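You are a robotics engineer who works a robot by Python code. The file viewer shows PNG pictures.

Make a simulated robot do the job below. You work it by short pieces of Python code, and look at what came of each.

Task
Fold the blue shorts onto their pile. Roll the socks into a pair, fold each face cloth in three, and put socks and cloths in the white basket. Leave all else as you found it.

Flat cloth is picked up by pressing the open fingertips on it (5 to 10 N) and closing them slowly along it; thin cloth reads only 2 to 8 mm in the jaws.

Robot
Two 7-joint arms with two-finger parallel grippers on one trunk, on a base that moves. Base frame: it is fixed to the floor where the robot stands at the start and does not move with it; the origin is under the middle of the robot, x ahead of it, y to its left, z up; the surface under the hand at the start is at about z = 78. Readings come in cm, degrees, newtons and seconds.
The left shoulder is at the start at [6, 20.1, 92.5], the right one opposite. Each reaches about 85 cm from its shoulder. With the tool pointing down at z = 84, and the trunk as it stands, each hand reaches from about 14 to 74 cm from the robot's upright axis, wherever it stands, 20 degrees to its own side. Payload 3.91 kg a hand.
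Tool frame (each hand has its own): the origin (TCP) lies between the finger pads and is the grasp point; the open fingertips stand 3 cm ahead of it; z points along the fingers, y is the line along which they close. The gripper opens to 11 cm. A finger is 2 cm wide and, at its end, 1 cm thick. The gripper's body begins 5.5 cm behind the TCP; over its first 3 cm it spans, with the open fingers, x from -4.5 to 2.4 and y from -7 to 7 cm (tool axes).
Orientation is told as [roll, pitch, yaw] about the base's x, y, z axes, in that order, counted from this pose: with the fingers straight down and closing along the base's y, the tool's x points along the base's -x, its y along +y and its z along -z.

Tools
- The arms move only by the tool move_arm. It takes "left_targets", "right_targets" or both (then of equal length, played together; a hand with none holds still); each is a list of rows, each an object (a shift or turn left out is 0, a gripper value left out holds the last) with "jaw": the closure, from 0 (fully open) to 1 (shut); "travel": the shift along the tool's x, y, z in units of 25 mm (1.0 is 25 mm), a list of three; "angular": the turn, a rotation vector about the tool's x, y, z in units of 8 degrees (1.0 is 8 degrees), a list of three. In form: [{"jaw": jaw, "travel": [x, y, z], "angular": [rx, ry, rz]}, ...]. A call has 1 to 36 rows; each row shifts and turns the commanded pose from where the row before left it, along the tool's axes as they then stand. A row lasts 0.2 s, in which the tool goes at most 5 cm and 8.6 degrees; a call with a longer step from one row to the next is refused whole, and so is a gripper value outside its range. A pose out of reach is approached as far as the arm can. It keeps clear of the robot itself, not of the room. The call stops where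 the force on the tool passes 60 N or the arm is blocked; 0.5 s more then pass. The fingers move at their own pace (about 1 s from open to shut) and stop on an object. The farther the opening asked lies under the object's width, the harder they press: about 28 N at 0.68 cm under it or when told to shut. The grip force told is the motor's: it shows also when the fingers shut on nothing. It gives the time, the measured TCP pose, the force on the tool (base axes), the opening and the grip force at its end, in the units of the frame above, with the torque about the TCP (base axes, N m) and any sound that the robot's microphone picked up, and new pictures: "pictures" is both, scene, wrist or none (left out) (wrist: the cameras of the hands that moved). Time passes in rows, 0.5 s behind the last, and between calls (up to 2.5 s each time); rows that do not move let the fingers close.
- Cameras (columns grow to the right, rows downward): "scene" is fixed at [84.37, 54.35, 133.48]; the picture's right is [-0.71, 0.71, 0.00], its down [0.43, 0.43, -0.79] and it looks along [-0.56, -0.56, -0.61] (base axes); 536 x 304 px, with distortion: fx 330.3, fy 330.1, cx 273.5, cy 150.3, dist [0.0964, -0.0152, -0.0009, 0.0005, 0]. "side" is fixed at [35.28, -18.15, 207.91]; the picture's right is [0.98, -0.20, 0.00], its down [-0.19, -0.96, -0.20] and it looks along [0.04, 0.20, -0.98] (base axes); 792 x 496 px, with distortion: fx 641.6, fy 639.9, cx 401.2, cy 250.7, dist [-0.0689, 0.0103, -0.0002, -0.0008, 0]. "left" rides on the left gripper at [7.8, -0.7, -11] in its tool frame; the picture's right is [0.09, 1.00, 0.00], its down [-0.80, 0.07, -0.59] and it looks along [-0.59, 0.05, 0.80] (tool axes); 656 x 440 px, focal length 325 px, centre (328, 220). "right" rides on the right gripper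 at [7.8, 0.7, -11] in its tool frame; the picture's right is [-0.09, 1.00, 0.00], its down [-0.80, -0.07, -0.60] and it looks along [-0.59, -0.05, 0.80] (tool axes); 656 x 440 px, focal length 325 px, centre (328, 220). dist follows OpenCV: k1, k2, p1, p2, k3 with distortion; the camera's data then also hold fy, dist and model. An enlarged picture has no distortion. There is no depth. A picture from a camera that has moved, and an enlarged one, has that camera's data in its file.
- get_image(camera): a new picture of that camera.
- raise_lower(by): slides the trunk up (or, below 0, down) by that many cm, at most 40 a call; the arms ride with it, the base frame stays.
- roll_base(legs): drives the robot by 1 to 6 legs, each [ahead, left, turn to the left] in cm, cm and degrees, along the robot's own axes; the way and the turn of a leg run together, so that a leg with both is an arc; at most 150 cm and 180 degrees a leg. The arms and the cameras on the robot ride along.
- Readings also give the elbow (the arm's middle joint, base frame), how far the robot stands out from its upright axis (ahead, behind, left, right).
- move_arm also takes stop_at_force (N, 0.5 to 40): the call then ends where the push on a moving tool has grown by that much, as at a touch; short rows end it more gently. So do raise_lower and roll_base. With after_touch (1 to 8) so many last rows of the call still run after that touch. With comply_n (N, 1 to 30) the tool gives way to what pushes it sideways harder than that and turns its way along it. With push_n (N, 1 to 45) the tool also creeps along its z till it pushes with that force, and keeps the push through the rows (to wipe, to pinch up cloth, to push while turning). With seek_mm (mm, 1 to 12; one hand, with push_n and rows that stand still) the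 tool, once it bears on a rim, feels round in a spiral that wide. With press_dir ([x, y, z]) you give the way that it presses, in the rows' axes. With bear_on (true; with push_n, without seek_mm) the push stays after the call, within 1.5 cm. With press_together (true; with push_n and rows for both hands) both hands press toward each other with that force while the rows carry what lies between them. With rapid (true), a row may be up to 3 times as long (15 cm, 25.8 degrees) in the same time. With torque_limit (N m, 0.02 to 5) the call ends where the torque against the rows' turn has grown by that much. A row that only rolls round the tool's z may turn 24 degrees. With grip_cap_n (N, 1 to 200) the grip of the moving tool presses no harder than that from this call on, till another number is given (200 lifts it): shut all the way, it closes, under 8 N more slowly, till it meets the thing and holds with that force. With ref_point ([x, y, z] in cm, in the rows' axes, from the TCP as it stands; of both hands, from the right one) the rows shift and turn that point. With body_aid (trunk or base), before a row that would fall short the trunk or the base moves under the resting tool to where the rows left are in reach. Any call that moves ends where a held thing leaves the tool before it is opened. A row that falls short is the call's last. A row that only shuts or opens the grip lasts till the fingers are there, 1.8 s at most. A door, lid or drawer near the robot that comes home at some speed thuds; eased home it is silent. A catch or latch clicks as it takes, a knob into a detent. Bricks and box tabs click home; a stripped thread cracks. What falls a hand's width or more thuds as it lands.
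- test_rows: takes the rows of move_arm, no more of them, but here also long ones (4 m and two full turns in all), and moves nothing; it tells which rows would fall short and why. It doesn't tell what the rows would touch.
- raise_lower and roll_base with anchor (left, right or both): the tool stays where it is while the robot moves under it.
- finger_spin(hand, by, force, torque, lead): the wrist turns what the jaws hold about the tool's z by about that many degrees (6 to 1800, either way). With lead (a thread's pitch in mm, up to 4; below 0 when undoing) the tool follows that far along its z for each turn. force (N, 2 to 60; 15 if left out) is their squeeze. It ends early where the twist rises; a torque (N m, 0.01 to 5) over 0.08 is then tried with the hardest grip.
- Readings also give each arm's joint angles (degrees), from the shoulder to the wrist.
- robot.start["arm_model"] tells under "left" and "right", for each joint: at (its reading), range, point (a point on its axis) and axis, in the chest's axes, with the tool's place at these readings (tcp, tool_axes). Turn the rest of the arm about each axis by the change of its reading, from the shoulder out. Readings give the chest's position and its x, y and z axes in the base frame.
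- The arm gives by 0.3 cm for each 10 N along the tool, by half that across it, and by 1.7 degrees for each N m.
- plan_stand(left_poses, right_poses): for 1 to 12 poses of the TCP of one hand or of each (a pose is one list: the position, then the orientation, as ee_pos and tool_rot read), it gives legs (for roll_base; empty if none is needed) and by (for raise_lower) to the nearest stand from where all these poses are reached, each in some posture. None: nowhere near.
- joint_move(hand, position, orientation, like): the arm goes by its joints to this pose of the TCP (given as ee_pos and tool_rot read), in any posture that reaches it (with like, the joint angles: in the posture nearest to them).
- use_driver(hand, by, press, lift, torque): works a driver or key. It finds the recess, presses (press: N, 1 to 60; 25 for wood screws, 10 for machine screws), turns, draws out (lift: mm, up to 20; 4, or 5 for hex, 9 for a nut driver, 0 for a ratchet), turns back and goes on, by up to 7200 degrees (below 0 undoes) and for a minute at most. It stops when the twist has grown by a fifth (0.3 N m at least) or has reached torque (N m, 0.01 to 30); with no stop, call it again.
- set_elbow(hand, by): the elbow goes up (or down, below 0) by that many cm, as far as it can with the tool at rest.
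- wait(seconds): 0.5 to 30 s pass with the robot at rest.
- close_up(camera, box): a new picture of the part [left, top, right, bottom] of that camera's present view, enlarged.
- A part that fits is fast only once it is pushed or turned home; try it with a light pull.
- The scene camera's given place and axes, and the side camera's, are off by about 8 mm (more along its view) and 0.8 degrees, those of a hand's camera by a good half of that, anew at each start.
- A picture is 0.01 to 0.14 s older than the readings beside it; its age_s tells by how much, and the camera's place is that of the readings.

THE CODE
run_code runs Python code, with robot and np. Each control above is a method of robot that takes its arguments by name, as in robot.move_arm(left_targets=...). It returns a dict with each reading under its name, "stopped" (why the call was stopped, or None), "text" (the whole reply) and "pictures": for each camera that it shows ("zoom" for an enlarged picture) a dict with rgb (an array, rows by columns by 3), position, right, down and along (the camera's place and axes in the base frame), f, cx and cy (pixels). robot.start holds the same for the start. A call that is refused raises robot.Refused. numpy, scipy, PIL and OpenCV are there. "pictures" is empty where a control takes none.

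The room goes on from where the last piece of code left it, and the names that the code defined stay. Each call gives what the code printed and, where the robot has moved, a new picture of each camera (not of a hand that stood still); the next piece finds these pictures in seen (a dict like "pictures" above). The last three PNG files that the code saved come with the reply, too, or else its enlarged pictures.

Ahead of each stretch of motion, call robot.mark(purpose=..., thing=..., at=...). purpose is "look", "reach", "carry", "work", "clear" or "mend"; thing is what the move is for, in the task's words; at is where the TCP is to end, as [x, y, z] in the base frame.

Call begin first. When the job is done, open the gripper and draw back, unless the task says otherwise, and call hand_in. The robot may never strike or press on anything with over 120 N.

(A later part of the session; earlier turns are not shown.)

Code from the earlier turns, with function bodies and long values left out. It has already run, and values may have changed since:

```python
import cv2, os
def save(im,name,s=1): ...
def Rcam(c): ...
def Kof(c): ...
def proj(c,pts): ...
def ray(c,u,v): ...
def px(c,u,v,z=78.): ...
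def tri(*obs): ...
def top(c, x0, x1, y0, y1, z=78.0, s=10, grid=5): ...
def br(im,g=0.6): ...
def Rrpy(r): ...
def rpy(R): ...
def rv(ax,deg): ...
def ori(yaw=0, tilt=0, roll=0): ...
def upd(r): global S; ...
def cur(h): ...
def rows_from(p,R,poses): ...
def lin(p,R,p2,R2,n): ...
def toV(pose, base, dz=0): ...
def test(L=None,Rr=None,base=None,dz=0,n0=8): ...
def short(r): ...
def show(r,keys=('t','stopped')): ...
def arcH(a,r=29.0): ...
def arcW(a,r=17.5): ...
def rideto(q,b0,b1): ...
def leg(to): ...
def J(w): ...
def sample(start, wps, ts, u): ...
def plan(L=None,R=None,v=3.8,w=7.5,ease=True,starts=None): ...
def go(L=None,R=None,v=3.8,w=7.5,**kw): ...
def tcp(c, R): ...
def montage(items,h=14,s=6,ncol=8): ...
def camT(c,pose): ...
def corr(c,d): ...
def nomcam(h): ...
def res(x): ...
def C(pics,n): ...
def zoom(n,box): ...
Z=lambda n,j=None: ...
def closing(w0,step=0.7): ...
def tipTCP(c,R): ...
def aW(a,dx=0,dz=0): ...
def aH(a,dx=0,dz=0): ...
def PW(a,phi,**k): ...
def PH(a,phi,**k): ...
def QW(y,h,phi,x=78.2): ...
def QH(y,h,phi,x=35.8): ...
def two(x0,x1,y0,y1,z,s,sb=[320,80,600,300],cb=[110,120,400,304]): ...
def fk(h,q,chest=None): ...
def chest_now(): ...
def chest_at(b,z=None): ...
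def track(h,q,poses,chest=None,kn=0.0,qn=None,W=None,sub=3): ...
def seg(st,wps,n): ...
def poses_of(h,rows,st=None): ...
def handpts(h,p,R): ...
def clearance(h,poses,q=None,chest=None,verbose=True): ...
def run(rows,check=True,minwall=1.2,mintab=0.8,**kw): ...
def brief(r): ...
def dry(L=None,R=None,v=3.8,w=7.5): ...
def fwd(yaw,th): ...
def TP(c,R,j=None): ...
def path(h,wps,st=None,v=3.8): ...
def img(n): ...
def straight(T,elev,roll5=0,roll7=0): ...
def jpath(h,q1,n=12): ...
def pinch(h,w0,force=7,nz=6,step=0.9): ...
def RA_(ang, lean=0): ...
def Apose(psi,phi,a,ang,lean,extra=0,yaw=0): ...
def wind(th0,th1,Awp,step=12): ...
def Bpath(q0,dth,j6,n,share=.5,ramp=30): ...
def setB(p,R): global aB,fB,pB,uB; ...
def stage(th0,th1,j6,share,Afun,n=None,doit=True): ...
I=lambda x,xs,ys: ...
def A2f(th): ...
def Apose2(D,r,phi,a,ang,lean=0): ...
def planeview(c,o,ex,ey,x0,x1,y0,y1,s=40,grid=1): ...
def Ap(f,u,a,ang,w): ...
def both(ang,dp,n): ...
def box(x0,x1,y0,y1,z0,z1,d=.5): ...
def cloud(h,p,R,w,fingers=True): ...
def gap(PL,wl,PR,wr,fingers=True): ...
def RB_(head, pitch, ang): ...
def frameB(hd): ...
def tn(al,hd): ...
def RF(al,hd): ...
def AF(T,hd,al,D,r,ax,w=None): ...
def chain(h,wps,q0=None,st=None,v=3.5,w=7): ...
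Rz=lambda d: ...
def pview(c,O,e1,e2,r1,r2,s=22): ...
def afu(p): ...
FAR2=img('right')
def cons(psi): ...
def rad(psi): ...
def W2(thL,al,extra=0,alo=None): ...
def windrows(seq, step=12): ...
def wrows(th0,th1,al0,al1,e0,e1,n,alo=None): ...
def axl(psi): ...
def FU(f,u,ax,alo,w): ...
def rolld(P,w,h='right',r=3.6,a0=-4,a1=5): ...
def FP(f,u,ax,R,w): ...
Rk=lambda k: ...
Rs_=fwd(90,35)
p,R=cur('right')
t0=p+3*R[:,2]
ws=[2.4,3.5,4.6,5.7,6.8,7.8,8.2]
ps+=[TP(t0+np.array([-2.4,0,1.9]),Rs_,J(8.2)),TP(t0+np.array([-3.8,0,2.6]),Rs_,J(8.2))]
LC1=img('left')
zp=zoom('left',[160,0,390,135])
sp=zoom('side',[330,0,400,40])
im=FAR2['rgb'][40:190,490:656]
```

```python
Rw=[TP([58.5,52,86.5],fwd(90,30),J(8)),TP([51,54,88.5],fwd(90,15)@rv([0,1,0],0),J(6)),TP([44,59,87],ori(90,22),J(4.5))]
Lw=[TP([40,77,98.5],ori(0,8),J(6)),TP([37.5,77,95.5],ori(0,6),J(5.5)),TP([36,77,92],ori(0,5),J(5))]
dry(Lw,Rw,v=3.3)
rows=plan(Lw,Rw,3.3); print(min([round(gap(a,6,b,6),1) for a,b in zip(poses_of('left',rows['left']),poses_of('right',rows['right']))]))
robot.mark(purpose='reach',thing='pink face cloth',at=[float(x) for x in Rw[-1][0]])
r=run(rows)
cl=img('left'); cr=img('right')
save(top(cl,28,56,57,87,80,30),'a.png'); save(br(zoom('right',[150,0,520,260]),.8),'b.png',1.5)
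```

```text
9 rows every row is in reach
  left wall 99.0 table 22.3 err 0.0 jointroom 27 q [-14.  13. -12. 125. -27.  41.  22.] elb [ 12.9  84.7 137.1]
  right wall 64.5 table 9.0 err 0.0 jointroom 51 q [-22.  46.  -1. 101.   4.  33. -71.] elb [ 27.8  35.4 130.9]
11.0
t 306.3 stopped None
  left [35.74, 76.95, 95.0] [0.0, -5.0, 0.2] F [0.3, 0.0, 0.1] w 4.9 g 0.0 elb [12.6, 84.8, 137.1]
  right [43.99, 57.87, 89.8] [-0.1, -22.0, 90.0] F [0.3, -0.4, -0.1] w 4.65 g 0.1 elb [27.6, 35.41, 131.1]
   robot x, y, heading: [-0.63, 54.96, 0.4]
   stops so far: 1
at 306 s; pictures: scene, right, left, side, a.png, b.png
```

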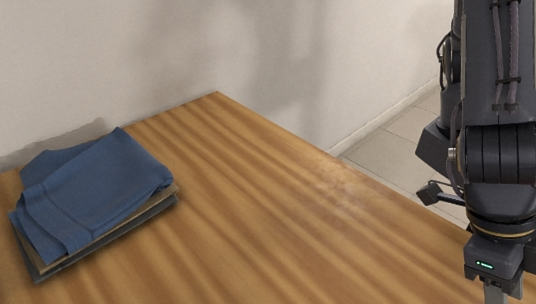

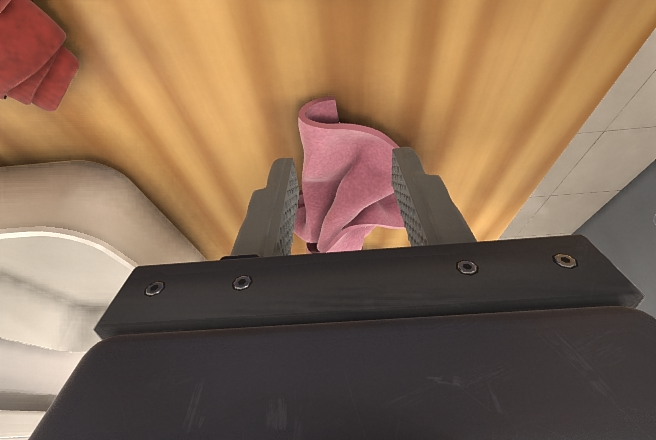

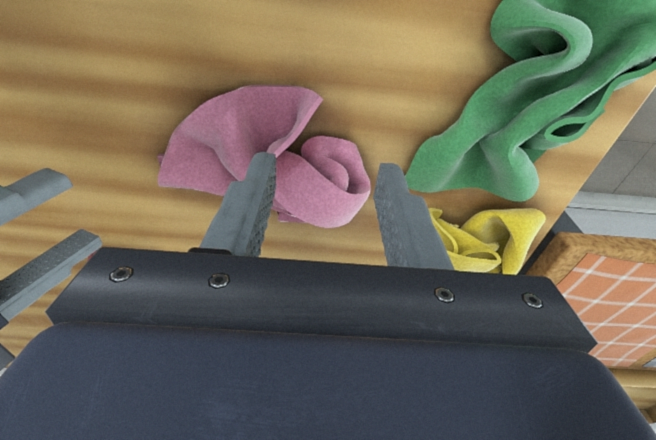

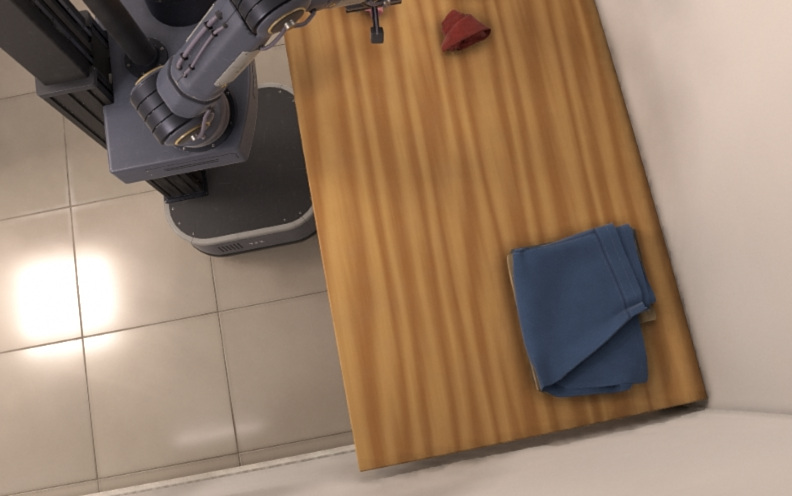

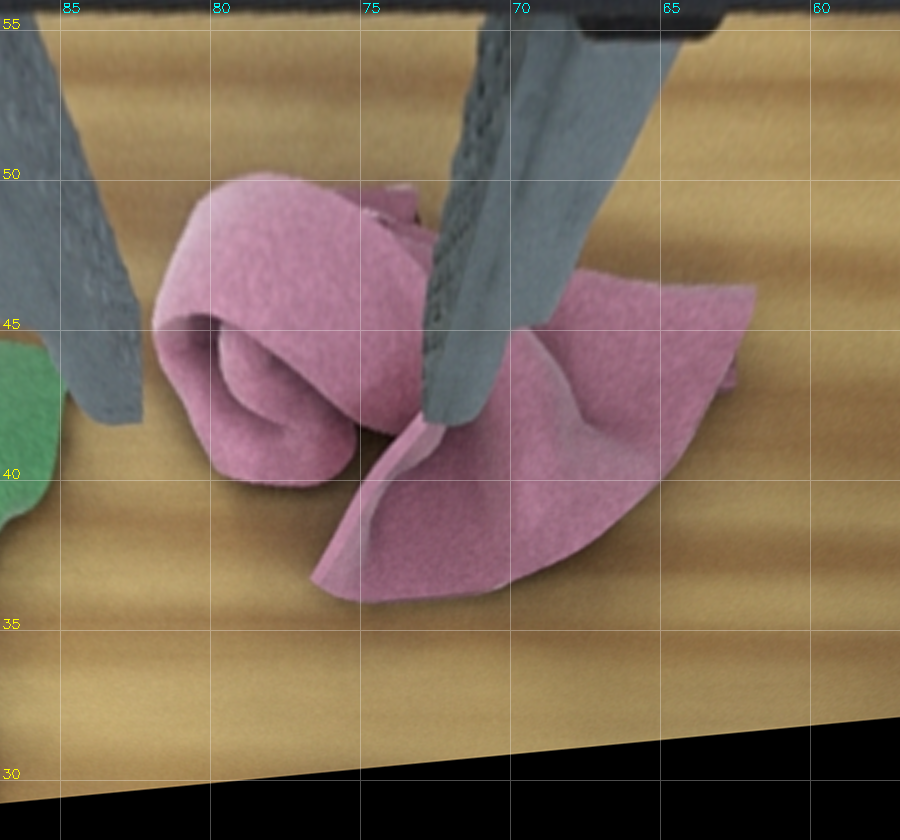

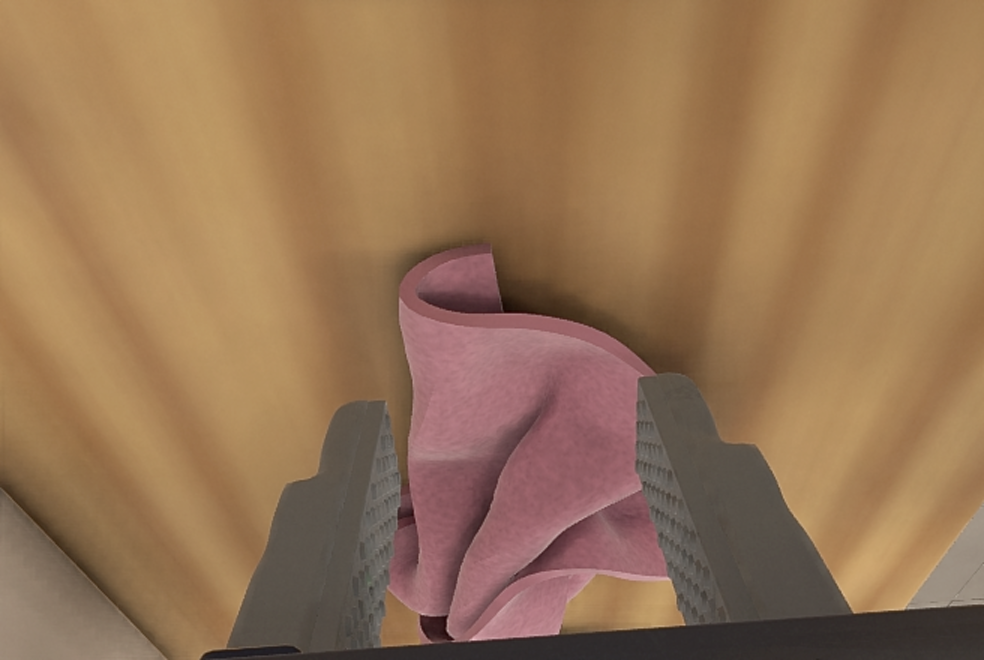

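```python
zr=zoom('right',[150,0,520,260]); zl=zoom('left',[140,50,400,230]); save(br(zl,.8),'a.png',1.6)
print('C1',tri((zr,490/1.5,249/1.5),(sp,472,228)), px(zr,490/1.5,249/1.5,78.2))
print('fold',tri((zr,400/1.5,295/1.5),(sp,592,160)))
print('C2',tri((cl,323,98),(FAR2,522.5,98.3)))
print('bend',tri((cl,243,86),(FAR2,490+67/6,40+510/6)))
im=zr['rgb'].copy()
save(br(zoom('right',[330,130,480,260]),.8),'b.png',1.3)
GC=zoom('left',[400,0,656,210]); save(br(GC,.8),'c.png',1.5)
```

```text
C1 (array([44.23, 60.98, 78.92]), [0.06, 0.06]) [44.29 61.57 78.2 ]
fold (array([46.68, 61.14, 80.24]), [0.02, 0.02])
C2 (array([36.3 , 76.63, 80.62]), [0.1, 0.1])
bend (array([36.68, 70.32, 79.02]), [0.01, 0.01])
at 306 s; pictures: a.png, b.png, c.png
```

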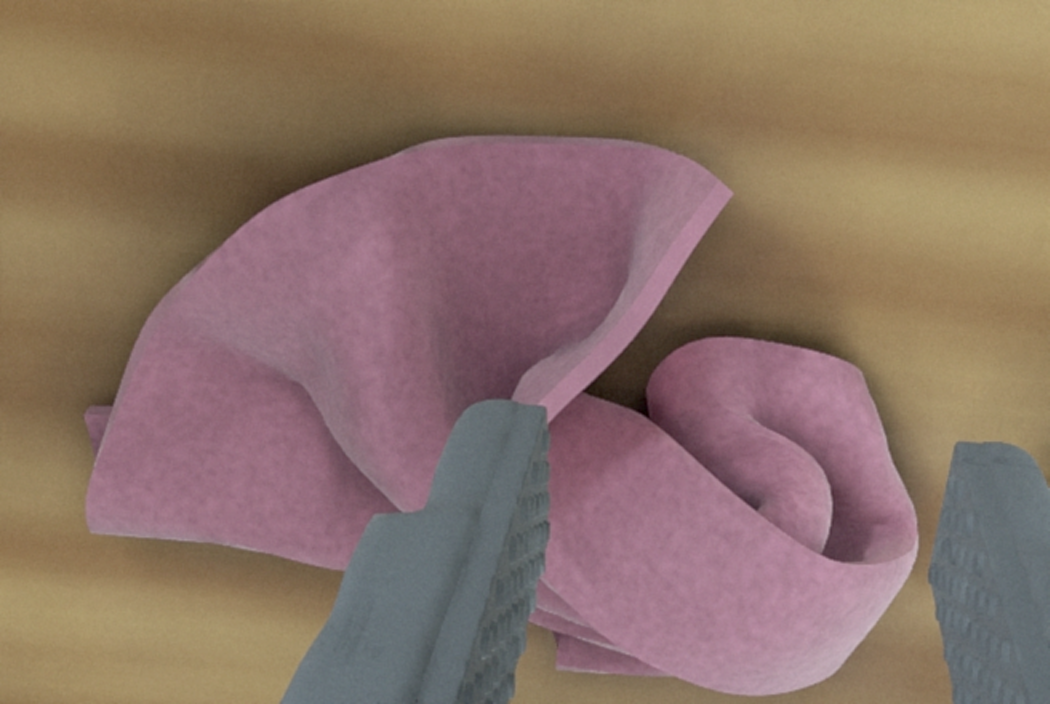

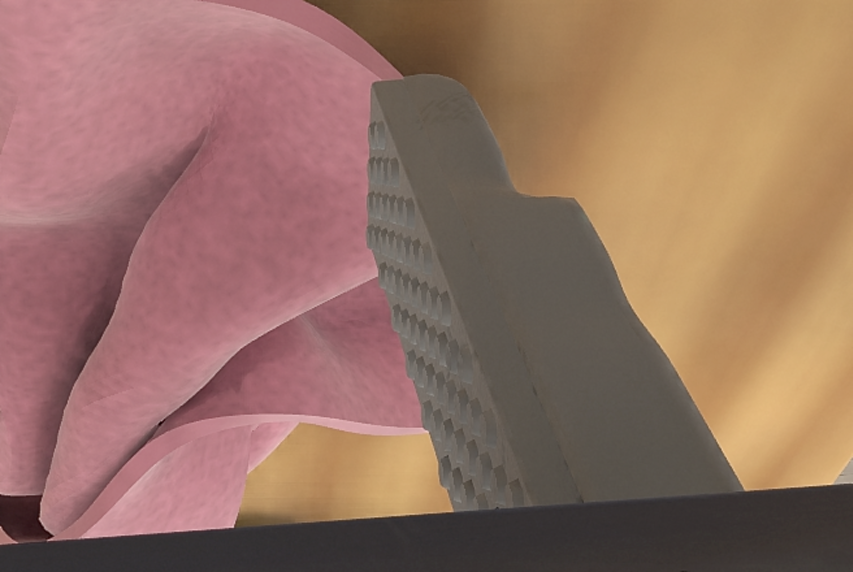

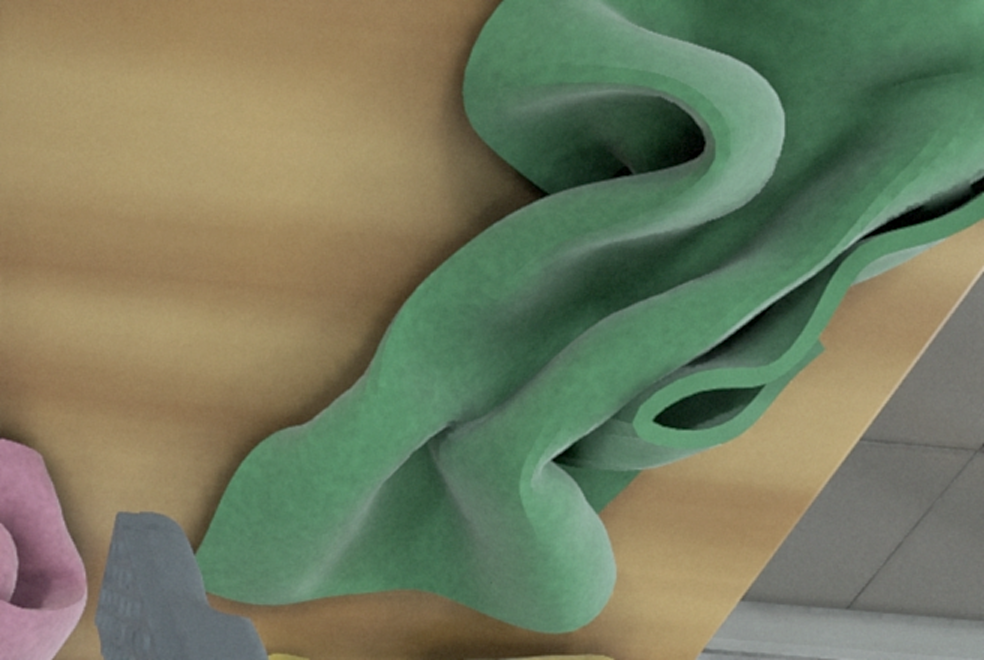

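```python
Og=ori(-35,0)
Lw=[TP([37.2,75.4,83.5],Og,J(4.0)),TP([37.35,75.2,78.75],Og,J(4.0))]
print(gap(Lw[-1],4,cur('right'),4.6))
robot.mark(purpose='reach',thing='pink face cloth',at=[float(x) for x in Lw[-1][0]])
r=go(L=Lw,v=2.8)
save(br(zoom('left',[190,60,480,270]),.8),'a.png',1.3)
save(br(zoom('right',[300,110,520,260]),.8),'b.png',1.3)
```

```text
9.602248935693922
t 308.3 stopped None
  left [37.37, 75.22, 81.75] [0.0, 0.0, -35.3] F [-0.1, 0.1, 0.2] w 4.17 g 0.1 elb [26.7, 81.9, 131.0]
  right [43.98, 57.89, 89.83] [-0.1, -22.0, 90.0] F [0.5, -0.3, 0.1] w 4.65 g 0.1 elb [27.5, 35.4, 131.2]
   robot x, y, heading: [-0.63, 54.96, 0.4]
   stops so far: 1
at 308 s; pictures: scene, left, side, a.png, b.png
```

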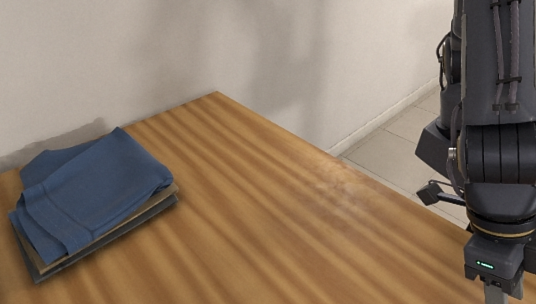

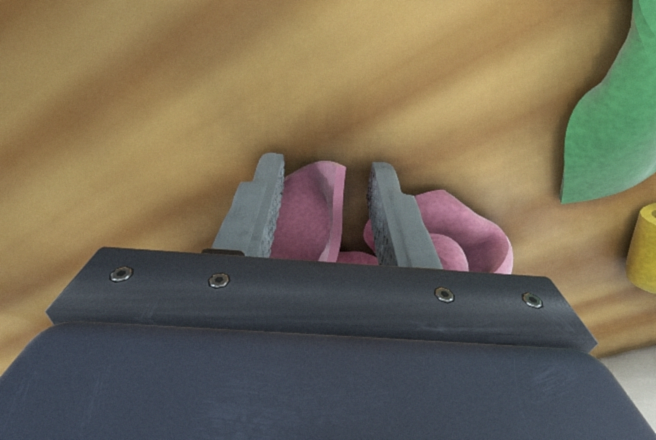

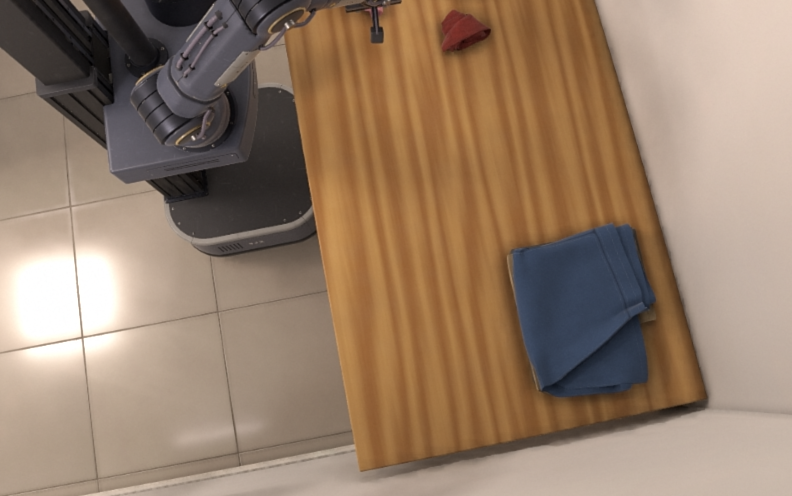

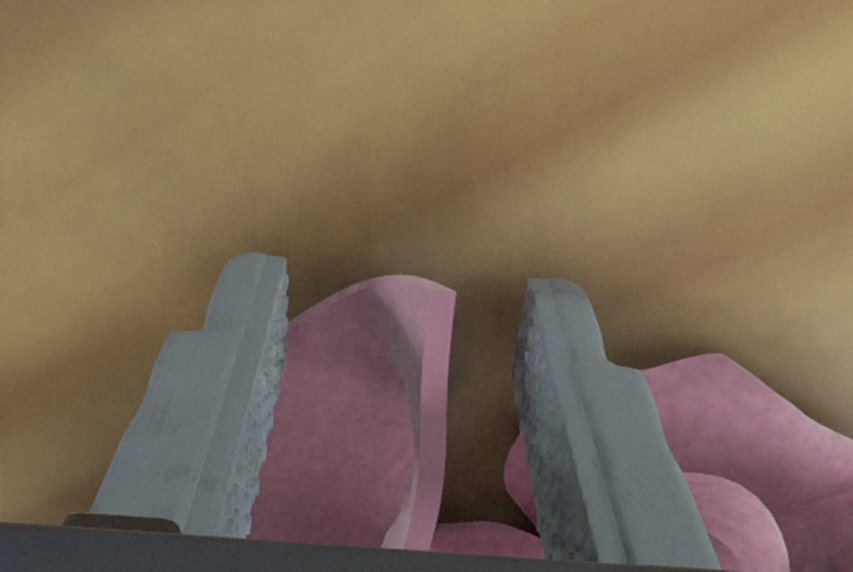

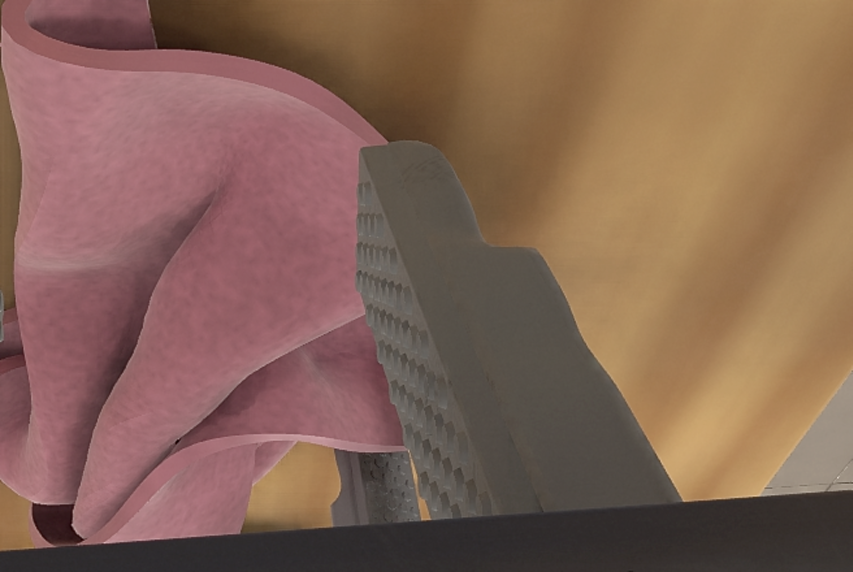

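```python
r=run({'left':[dict(travel=[0,0,0],angular=[0,0,0],jaw=J(w)) for w in (3,2)]+Z(2,1.0)})
Lw=[TP([39,74,90],ori(-45,0),1.),TP([42,69,105],ori(-65,4),1.),TP([45,59,115],ori(-82,8),1.),TP([46,49,117],ori(-90,10),1.)]
Rw=[TP([44,52,88],ori(90,27),J(5)),TP([45,41,90],ori(90,36),J(5.5)),TP([45.5,32,91],ori(90,45),J(6)),TP([46,26,92],ori(90,52),J(6))]
dry(Lw,Rw,v=3.6)
```

```text
t 310.7 stopped None
  left [37.36, 75.18, 81.76] [0.0, 0.2, -35.3] F [0.0, 0.0, 0.1] w 0.32 g 27.5 elb [26.7, 81.8, 131.0]
  right [43.98, 57.89, 89.83] [-0.1, -22.0, 90.0] F [0.3, -0.3, 0.0] w 4.65 g 0.0 elb [27.5, 35.4, 131.2]
   robot x, y, heading: [-0.63, 54.96, 0.4]
   stops so far: 1
16 rows every row is in reach
  left wall 81.4 table 11.0 err 0.0 jointroom 20 q [-28.  39.  21.  55. -20.  95. -44.] elb [ 24.3  74.5 133.7]
  right wall 36.9 table 13.5 err 0.0 jointroom 39 q [  40.   39.   12.   83.   20.   76. -127.] elb [ 21.9  13.  125.4]
at 311 s; pictures: scene, left, side
```

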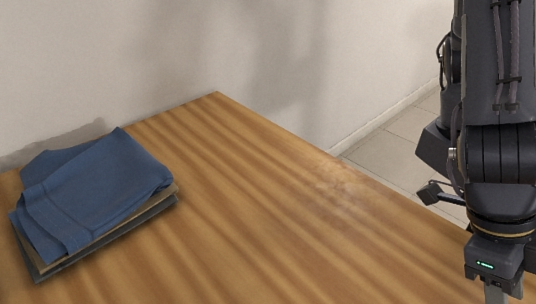

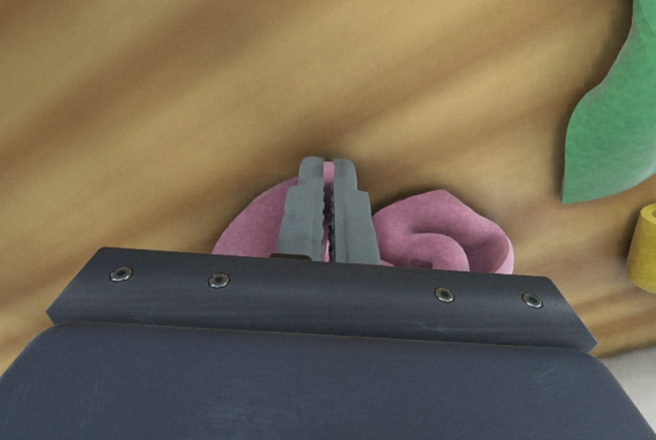

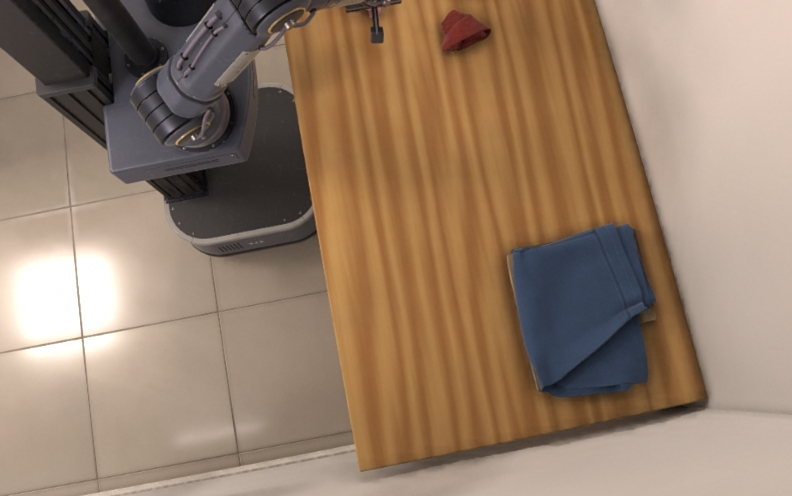

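```python
robot.mark(purpose='work',thing='pink face cloth',at=[float(x) for x in Lw[-1][0]])
r=go(Lw,Rw,v=3.6)
zs=zoom('scene',[380,100,536,304]); save(br(zs,.8),'a.png',1.8)
```

```text
t 315.1 stopped None
  left [45.98, 49.68, 119.99] [0.2, -9.9, -89.9] F [-0.2, 0.1, -0.3] w 0.28 g 27.7 elb [23.8, 74.7, 133.9]
  right [46.05, 23.66, 93.74] [0.4, -52.0, 89.7] F [0.2, 0.1, 0.2] w 5.84 g 0.0 elb [21.8, 13.1, 125.6]
   robot x, y, heading: [-0.63, 54.96, 0.4]
   stops so far: 1
at 316 s; pictures: scene, right, left, side, a.png
```

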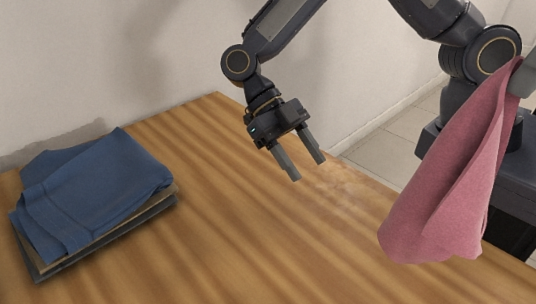

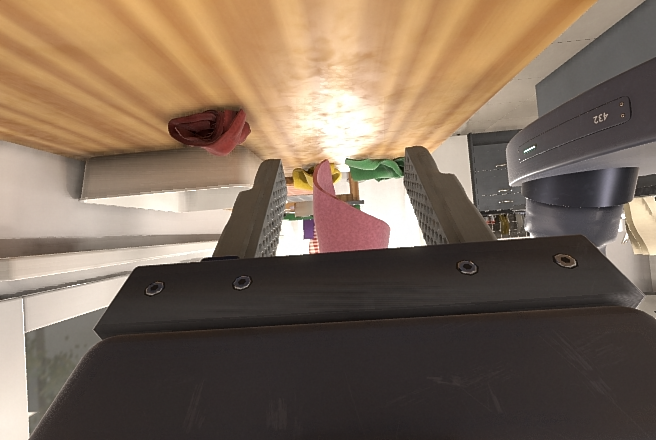

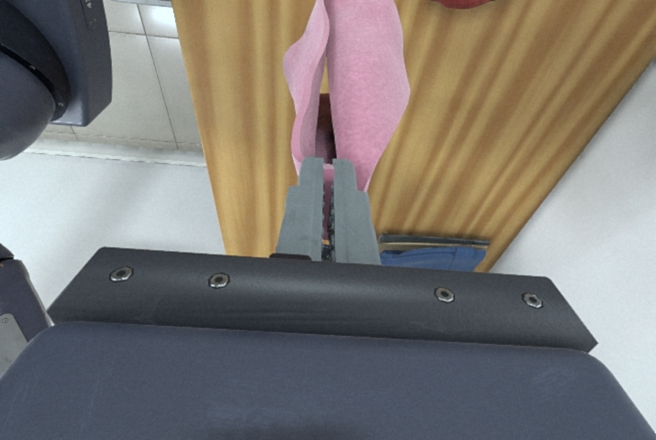

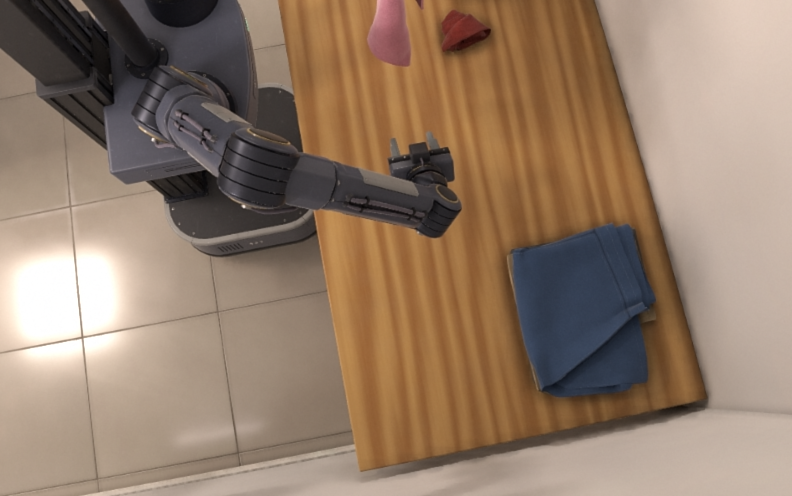

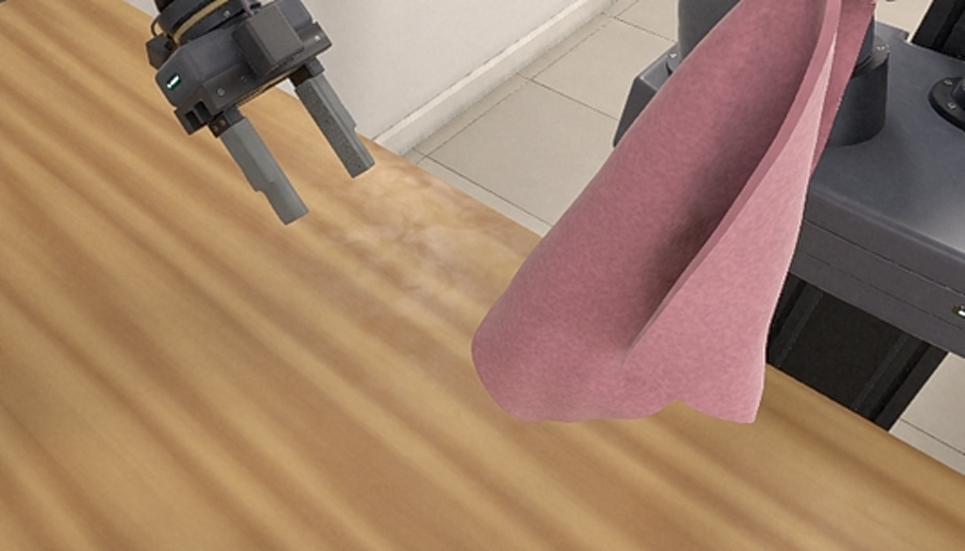

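```python
zs=zoom('scene',[350,45,536,275]); zd=zoom('side',[340,0,450,72]); zl=zoom('left',[220,0,470,200]); zr=zoom('right',[270,140,430,255])
save(br(zs,.8),'a.png',2.2)
save(np.vstack([cv2.resize(br(zd,.8)['rgb'] if isinstance(br(zd,.8),dict) else br(zd,.8),(792,498)),cv2.resize(zr['rgb'],(792,531))]),'b.png')
save(br(zl,.9),'c.png',1.4)
```

```text
at 319 s; pictures: a.png, b.png, c.png
```

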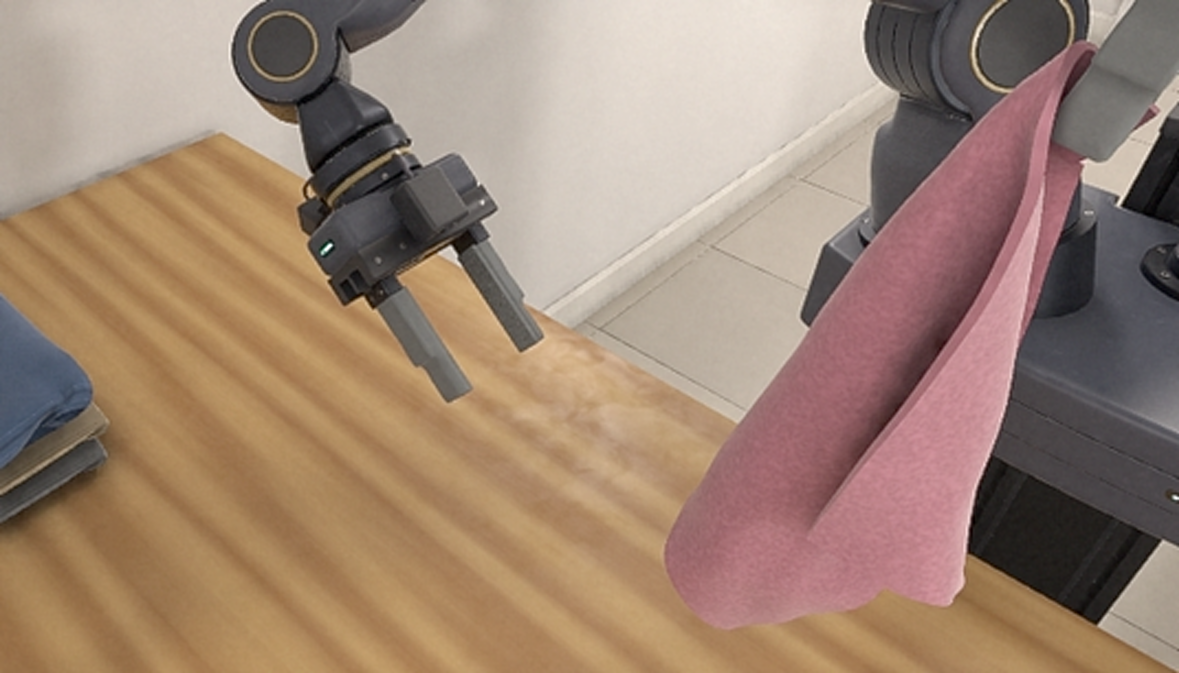

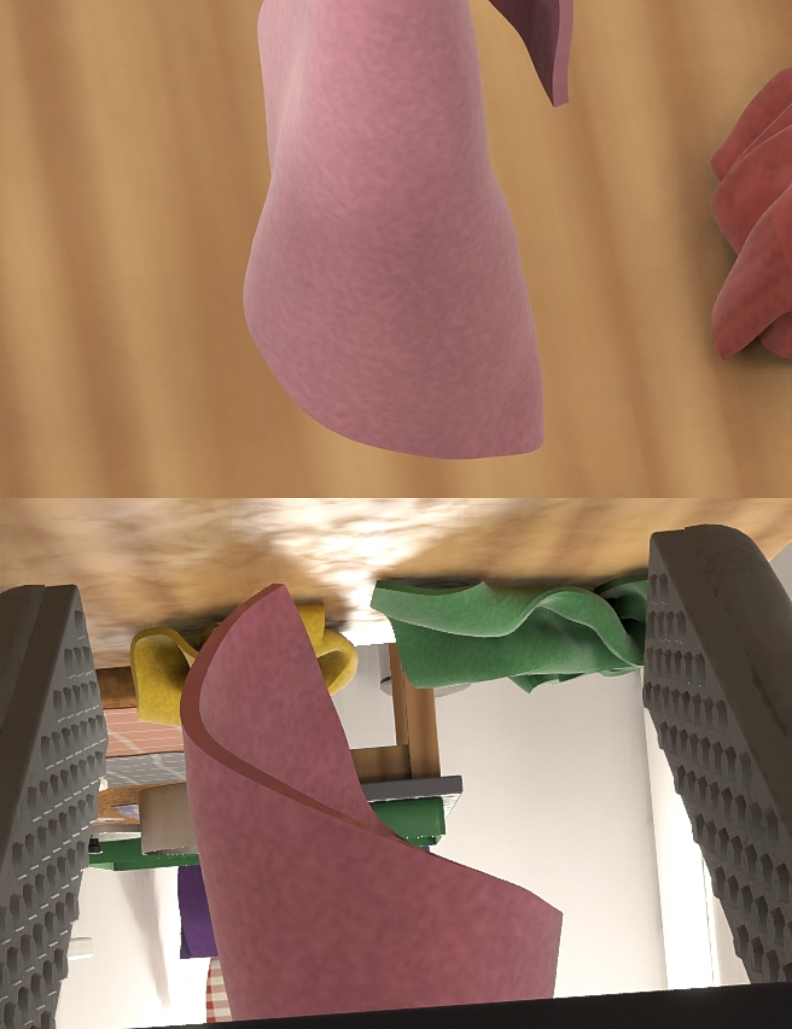

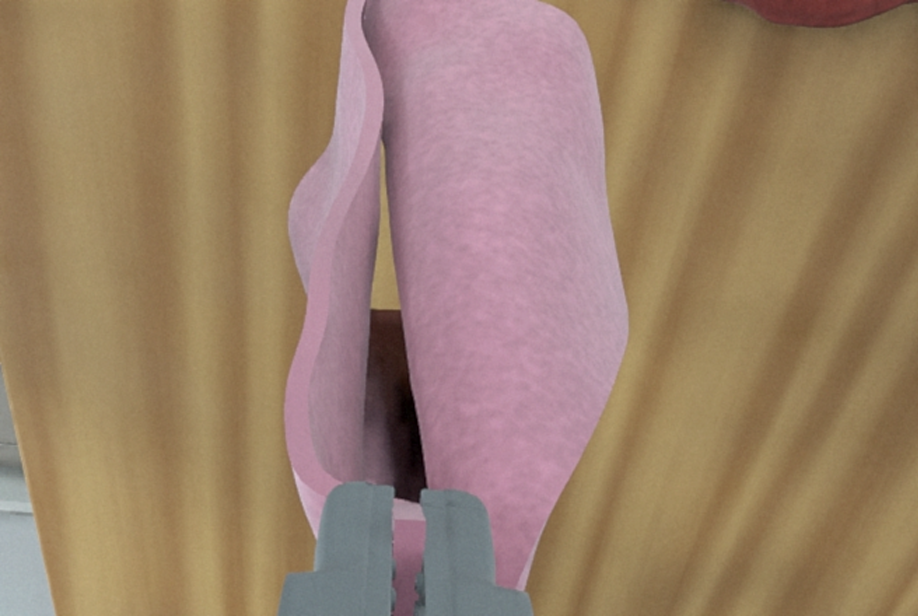

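```python
C3,e=tri((zs,812/2.2,533/2.2),(zd,561,103)); print(C3,e)
def tri_curve(c1,uv,c2,poly):
    best=None; poly=np.array(poly,float)
    for i in range(len(poly)-1):
        for k in np.linspace(0,1,21):
            q=poly[i]*(1-k)+poly[i+1]*k; p,e=tri((c1,*uv),(c2,*q))
            if best is None or e[0]<best[1]: best=(p,e[0])
    return best
e2=np.array([(812,533),(860,455),(945,345),(1005,245),(1040,160)])/2.2
print(tri_curve(zd,(567,0),zs,e2))
print('bottom corner',tri((zr,280*656/792,(585-498)*440/531),(zs,870/2.2,603/2.2)))
print('side edge',[px(zd,490,0,z).tolist() for z in (90,93,96)])
```

```text
[51.65 47.53 99.34] [0.09, 0.09]
(array([ 51.84,  48.01, 103.31]), 0.01)
bottom corner (array([46.17, 49.45, 87.81]), [2.67, 2.67])
side edge [[51.67, 56.87, 90.0], [51.25, 54.96, 93.0], [50.83, 53.05, 96.0]]
at 319 s; pictures: none, as the robot has not moved
```

```python
Og=ori(101,80); zg=Og[:,2]
tg=np.array([51.75,49.9,100.7])
Rw=[TP(tg-zg*13+np.array([0,0,-3.5]),ori(97,68),J(4.5)),TP(tg-zg*5,Og,J(3.4))]
dry(R=Rw,v=3.6)
robot.mark(purpose='reach',thing='pink face cloth',at=[float(x) for x in tg-3*zg])
r=go(R=Rw,v=3.6)
zs=zoom('scene',[400,120,536,260]); save(br(zs,.8),'a.png',1.8); zr=zoom('right',[200,40,480,260]); save(br(zr,.8),'b.png',1.3)
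zd=zoom('side',[370,0,470,65]); save(br(zd,.8),'c.png')
```

```text
8 rows every row is in reach
  right wall 37.5 table 14.0 err 0.0 jointroom 28 q [  26.   54.   25.   71.   36.   84. -117.] elb [ 30.1  16.5 120. ]
t 324.2 stopped None
  left [45.98, 49.69, 119.99] [0.2, -9.8, -89.9] F [-0.4, 0.1, -0.4] w 0.28 g 27.8 elb [23.8, 74.7, 133.9]
  right [53.26, 42.18, 102.16] [-0.4, -80.2, 101.2] F [0.5, -0.1, 0.4] w 3.33 g 0.1 elb [29.8, 16.7, 120.4]
   robot x, y, heading: [-0.62, 54.96, 0.4]
   stops so far: 1
at 324 s; pictures: scene, right, side, a.png, b.png, c.png
```

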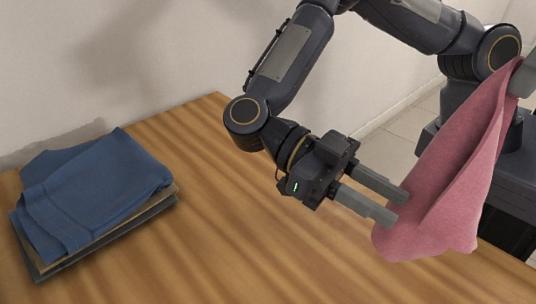

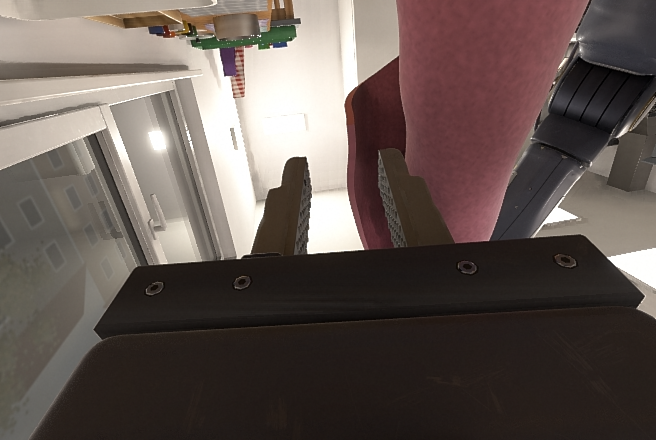

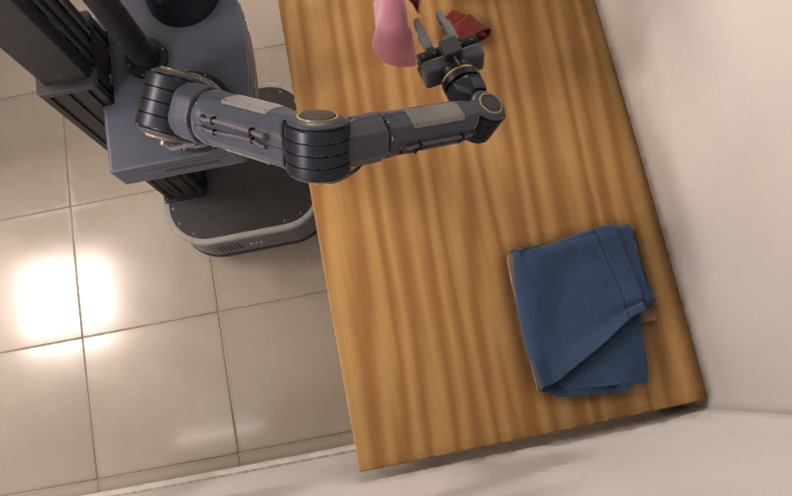

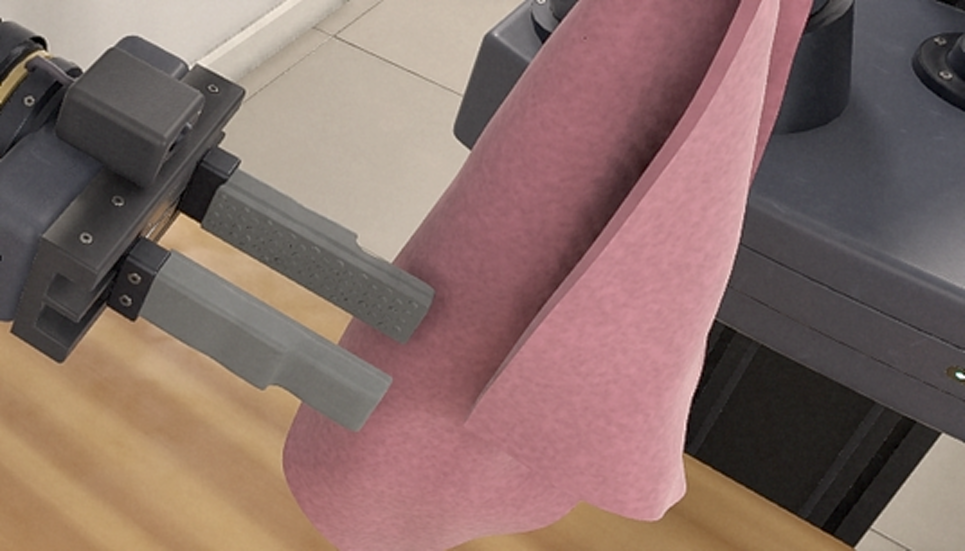

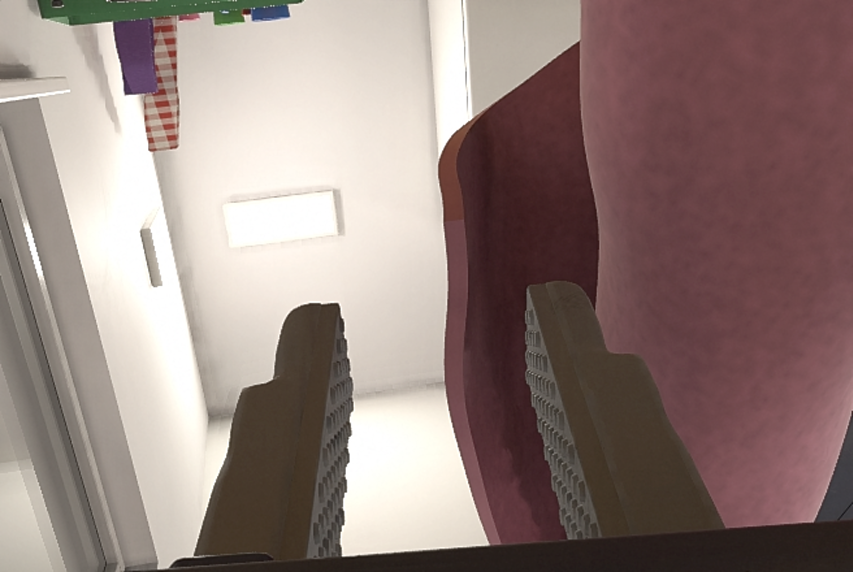

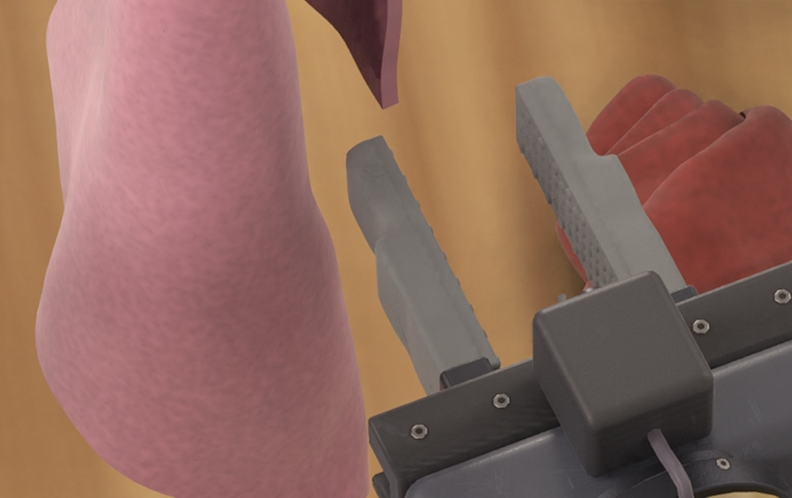

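```python
C3b,e=tri((zr,455/1.3,220/1.3),(zs,467/1.8,424/1.8),(zd,390,105)); print(C3b,e)
tg=C3b+2.3*zg+1.7*(-Og[:,0]); print(tg)
rows=plan(R=[TP(tg,Og,J(3.0))],v=2.0); rows['right']+=Z(1,1.0)
r=run(rows)
zs=zoom('scene',[400,120,536,260]); save(br(zs,.8),'a.png',1.8)
```

```text
[51.76 47.53 99.71] [0.19, 0.21, 0.09]
[ 51.27147941  50.04322055 100.98478237]
t 326.3 stopped None
  left [45.98, 49.7, 119.99] [0.2, -9.9, -89.9] F [-0.2, 0.1, -0.3] w 0.28 g 28.0 elb [23.8, 74.7, 133.9]
  right [51.82, 47.19, 101.41] [-0.5, -80.1, 101.5] F [0.4, -0.3, 0.2] w 0.32 g 27.6 elb [30.3, 17.8, 120.9]
   robot x, y, heading: [-0.63, 54.96, 0.4]
   stops so far: 1
at 327 s; pictures: scene, right, side, a.png
```

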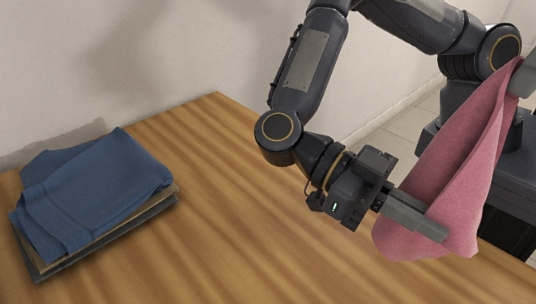

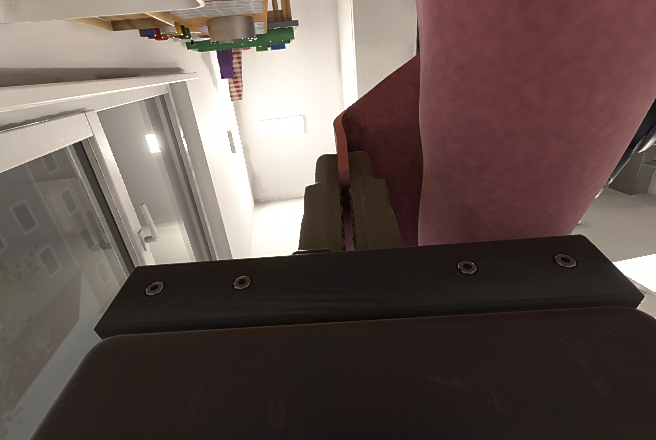

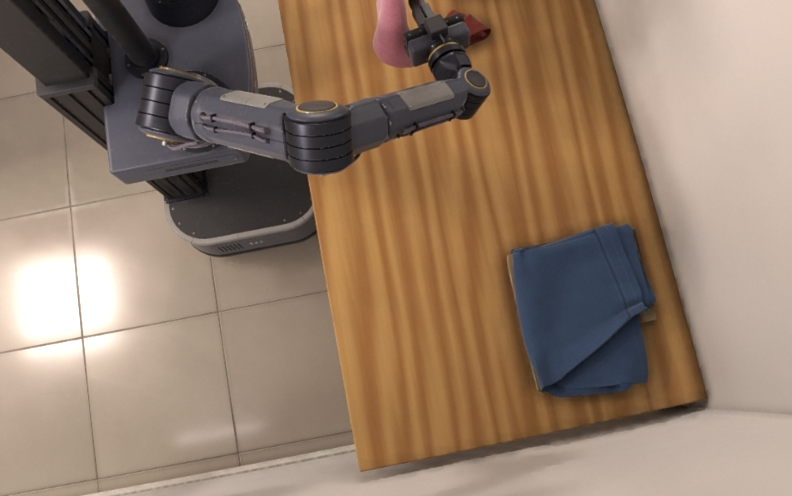

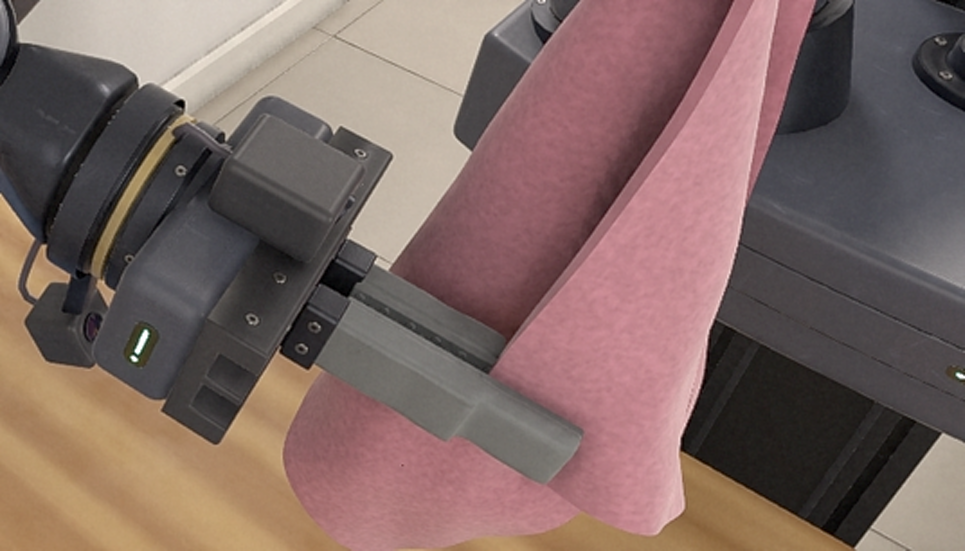

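```python
Lw=[TP([46,49,114],ori(-90,9),1.),TP([46,48,110],ori(-90,7),1.),TP([46,47,106],ori(-90,5),1.)]
Rw=[TP([49.5,41,100],ori(97,55),1.),TP([47.5,32.5,102],ori(93,28),1.),TP([46,27.7,106],ori(90,5),1.)]
dry(Lw,Rw,v=3.3)
robot.mark(purpose='work',thing='pink face cloth',at=[float(x) for x in Rw[-1][0]])
r=go(Lw,Rw,v=3.3)
zs=zoom('scene',[300,90,536,304]); save(pview(zs,[46,37,106],np.array([0,1.,0]),np.array([0,0,1.]),(-16,16),(6,-28),22),'a.png')
```

```text
12 rows every row is in reach
  left wall 78.4 table 36.3 err 0.0 jointroom 21 q [-29.  44.  18.  69. -23.  81. -41.] elb [ 26.   72.8 132.4]
  right wall 46.6 table 15.5 err 0.0 jointroom 37 q [  4.  17.   5.  85. -17.  78. -86.] elb [ 15.5  23.  135.6]
t 330.0 stopped None
  left [45.99, 47.25, 108.96] [0.2, -5.3, -89.9] F [0.0, 0.2, -0.1] w 0.28 g 28.0 elb [25.7, 73.0, 132.5]
  right [46.09, 27.37, 109.18] [0.1, -4.7, 90.1] F [0.2, 0.0, -0.9] w 0.32 g 28.0 elb [15.3, 23.0, 135.6]
   robot x, y, heading: [-0.63, 54.96, 0.4]
   stops so far: 1
at 330 s; pictures: scene, right, left, side, a.png
```

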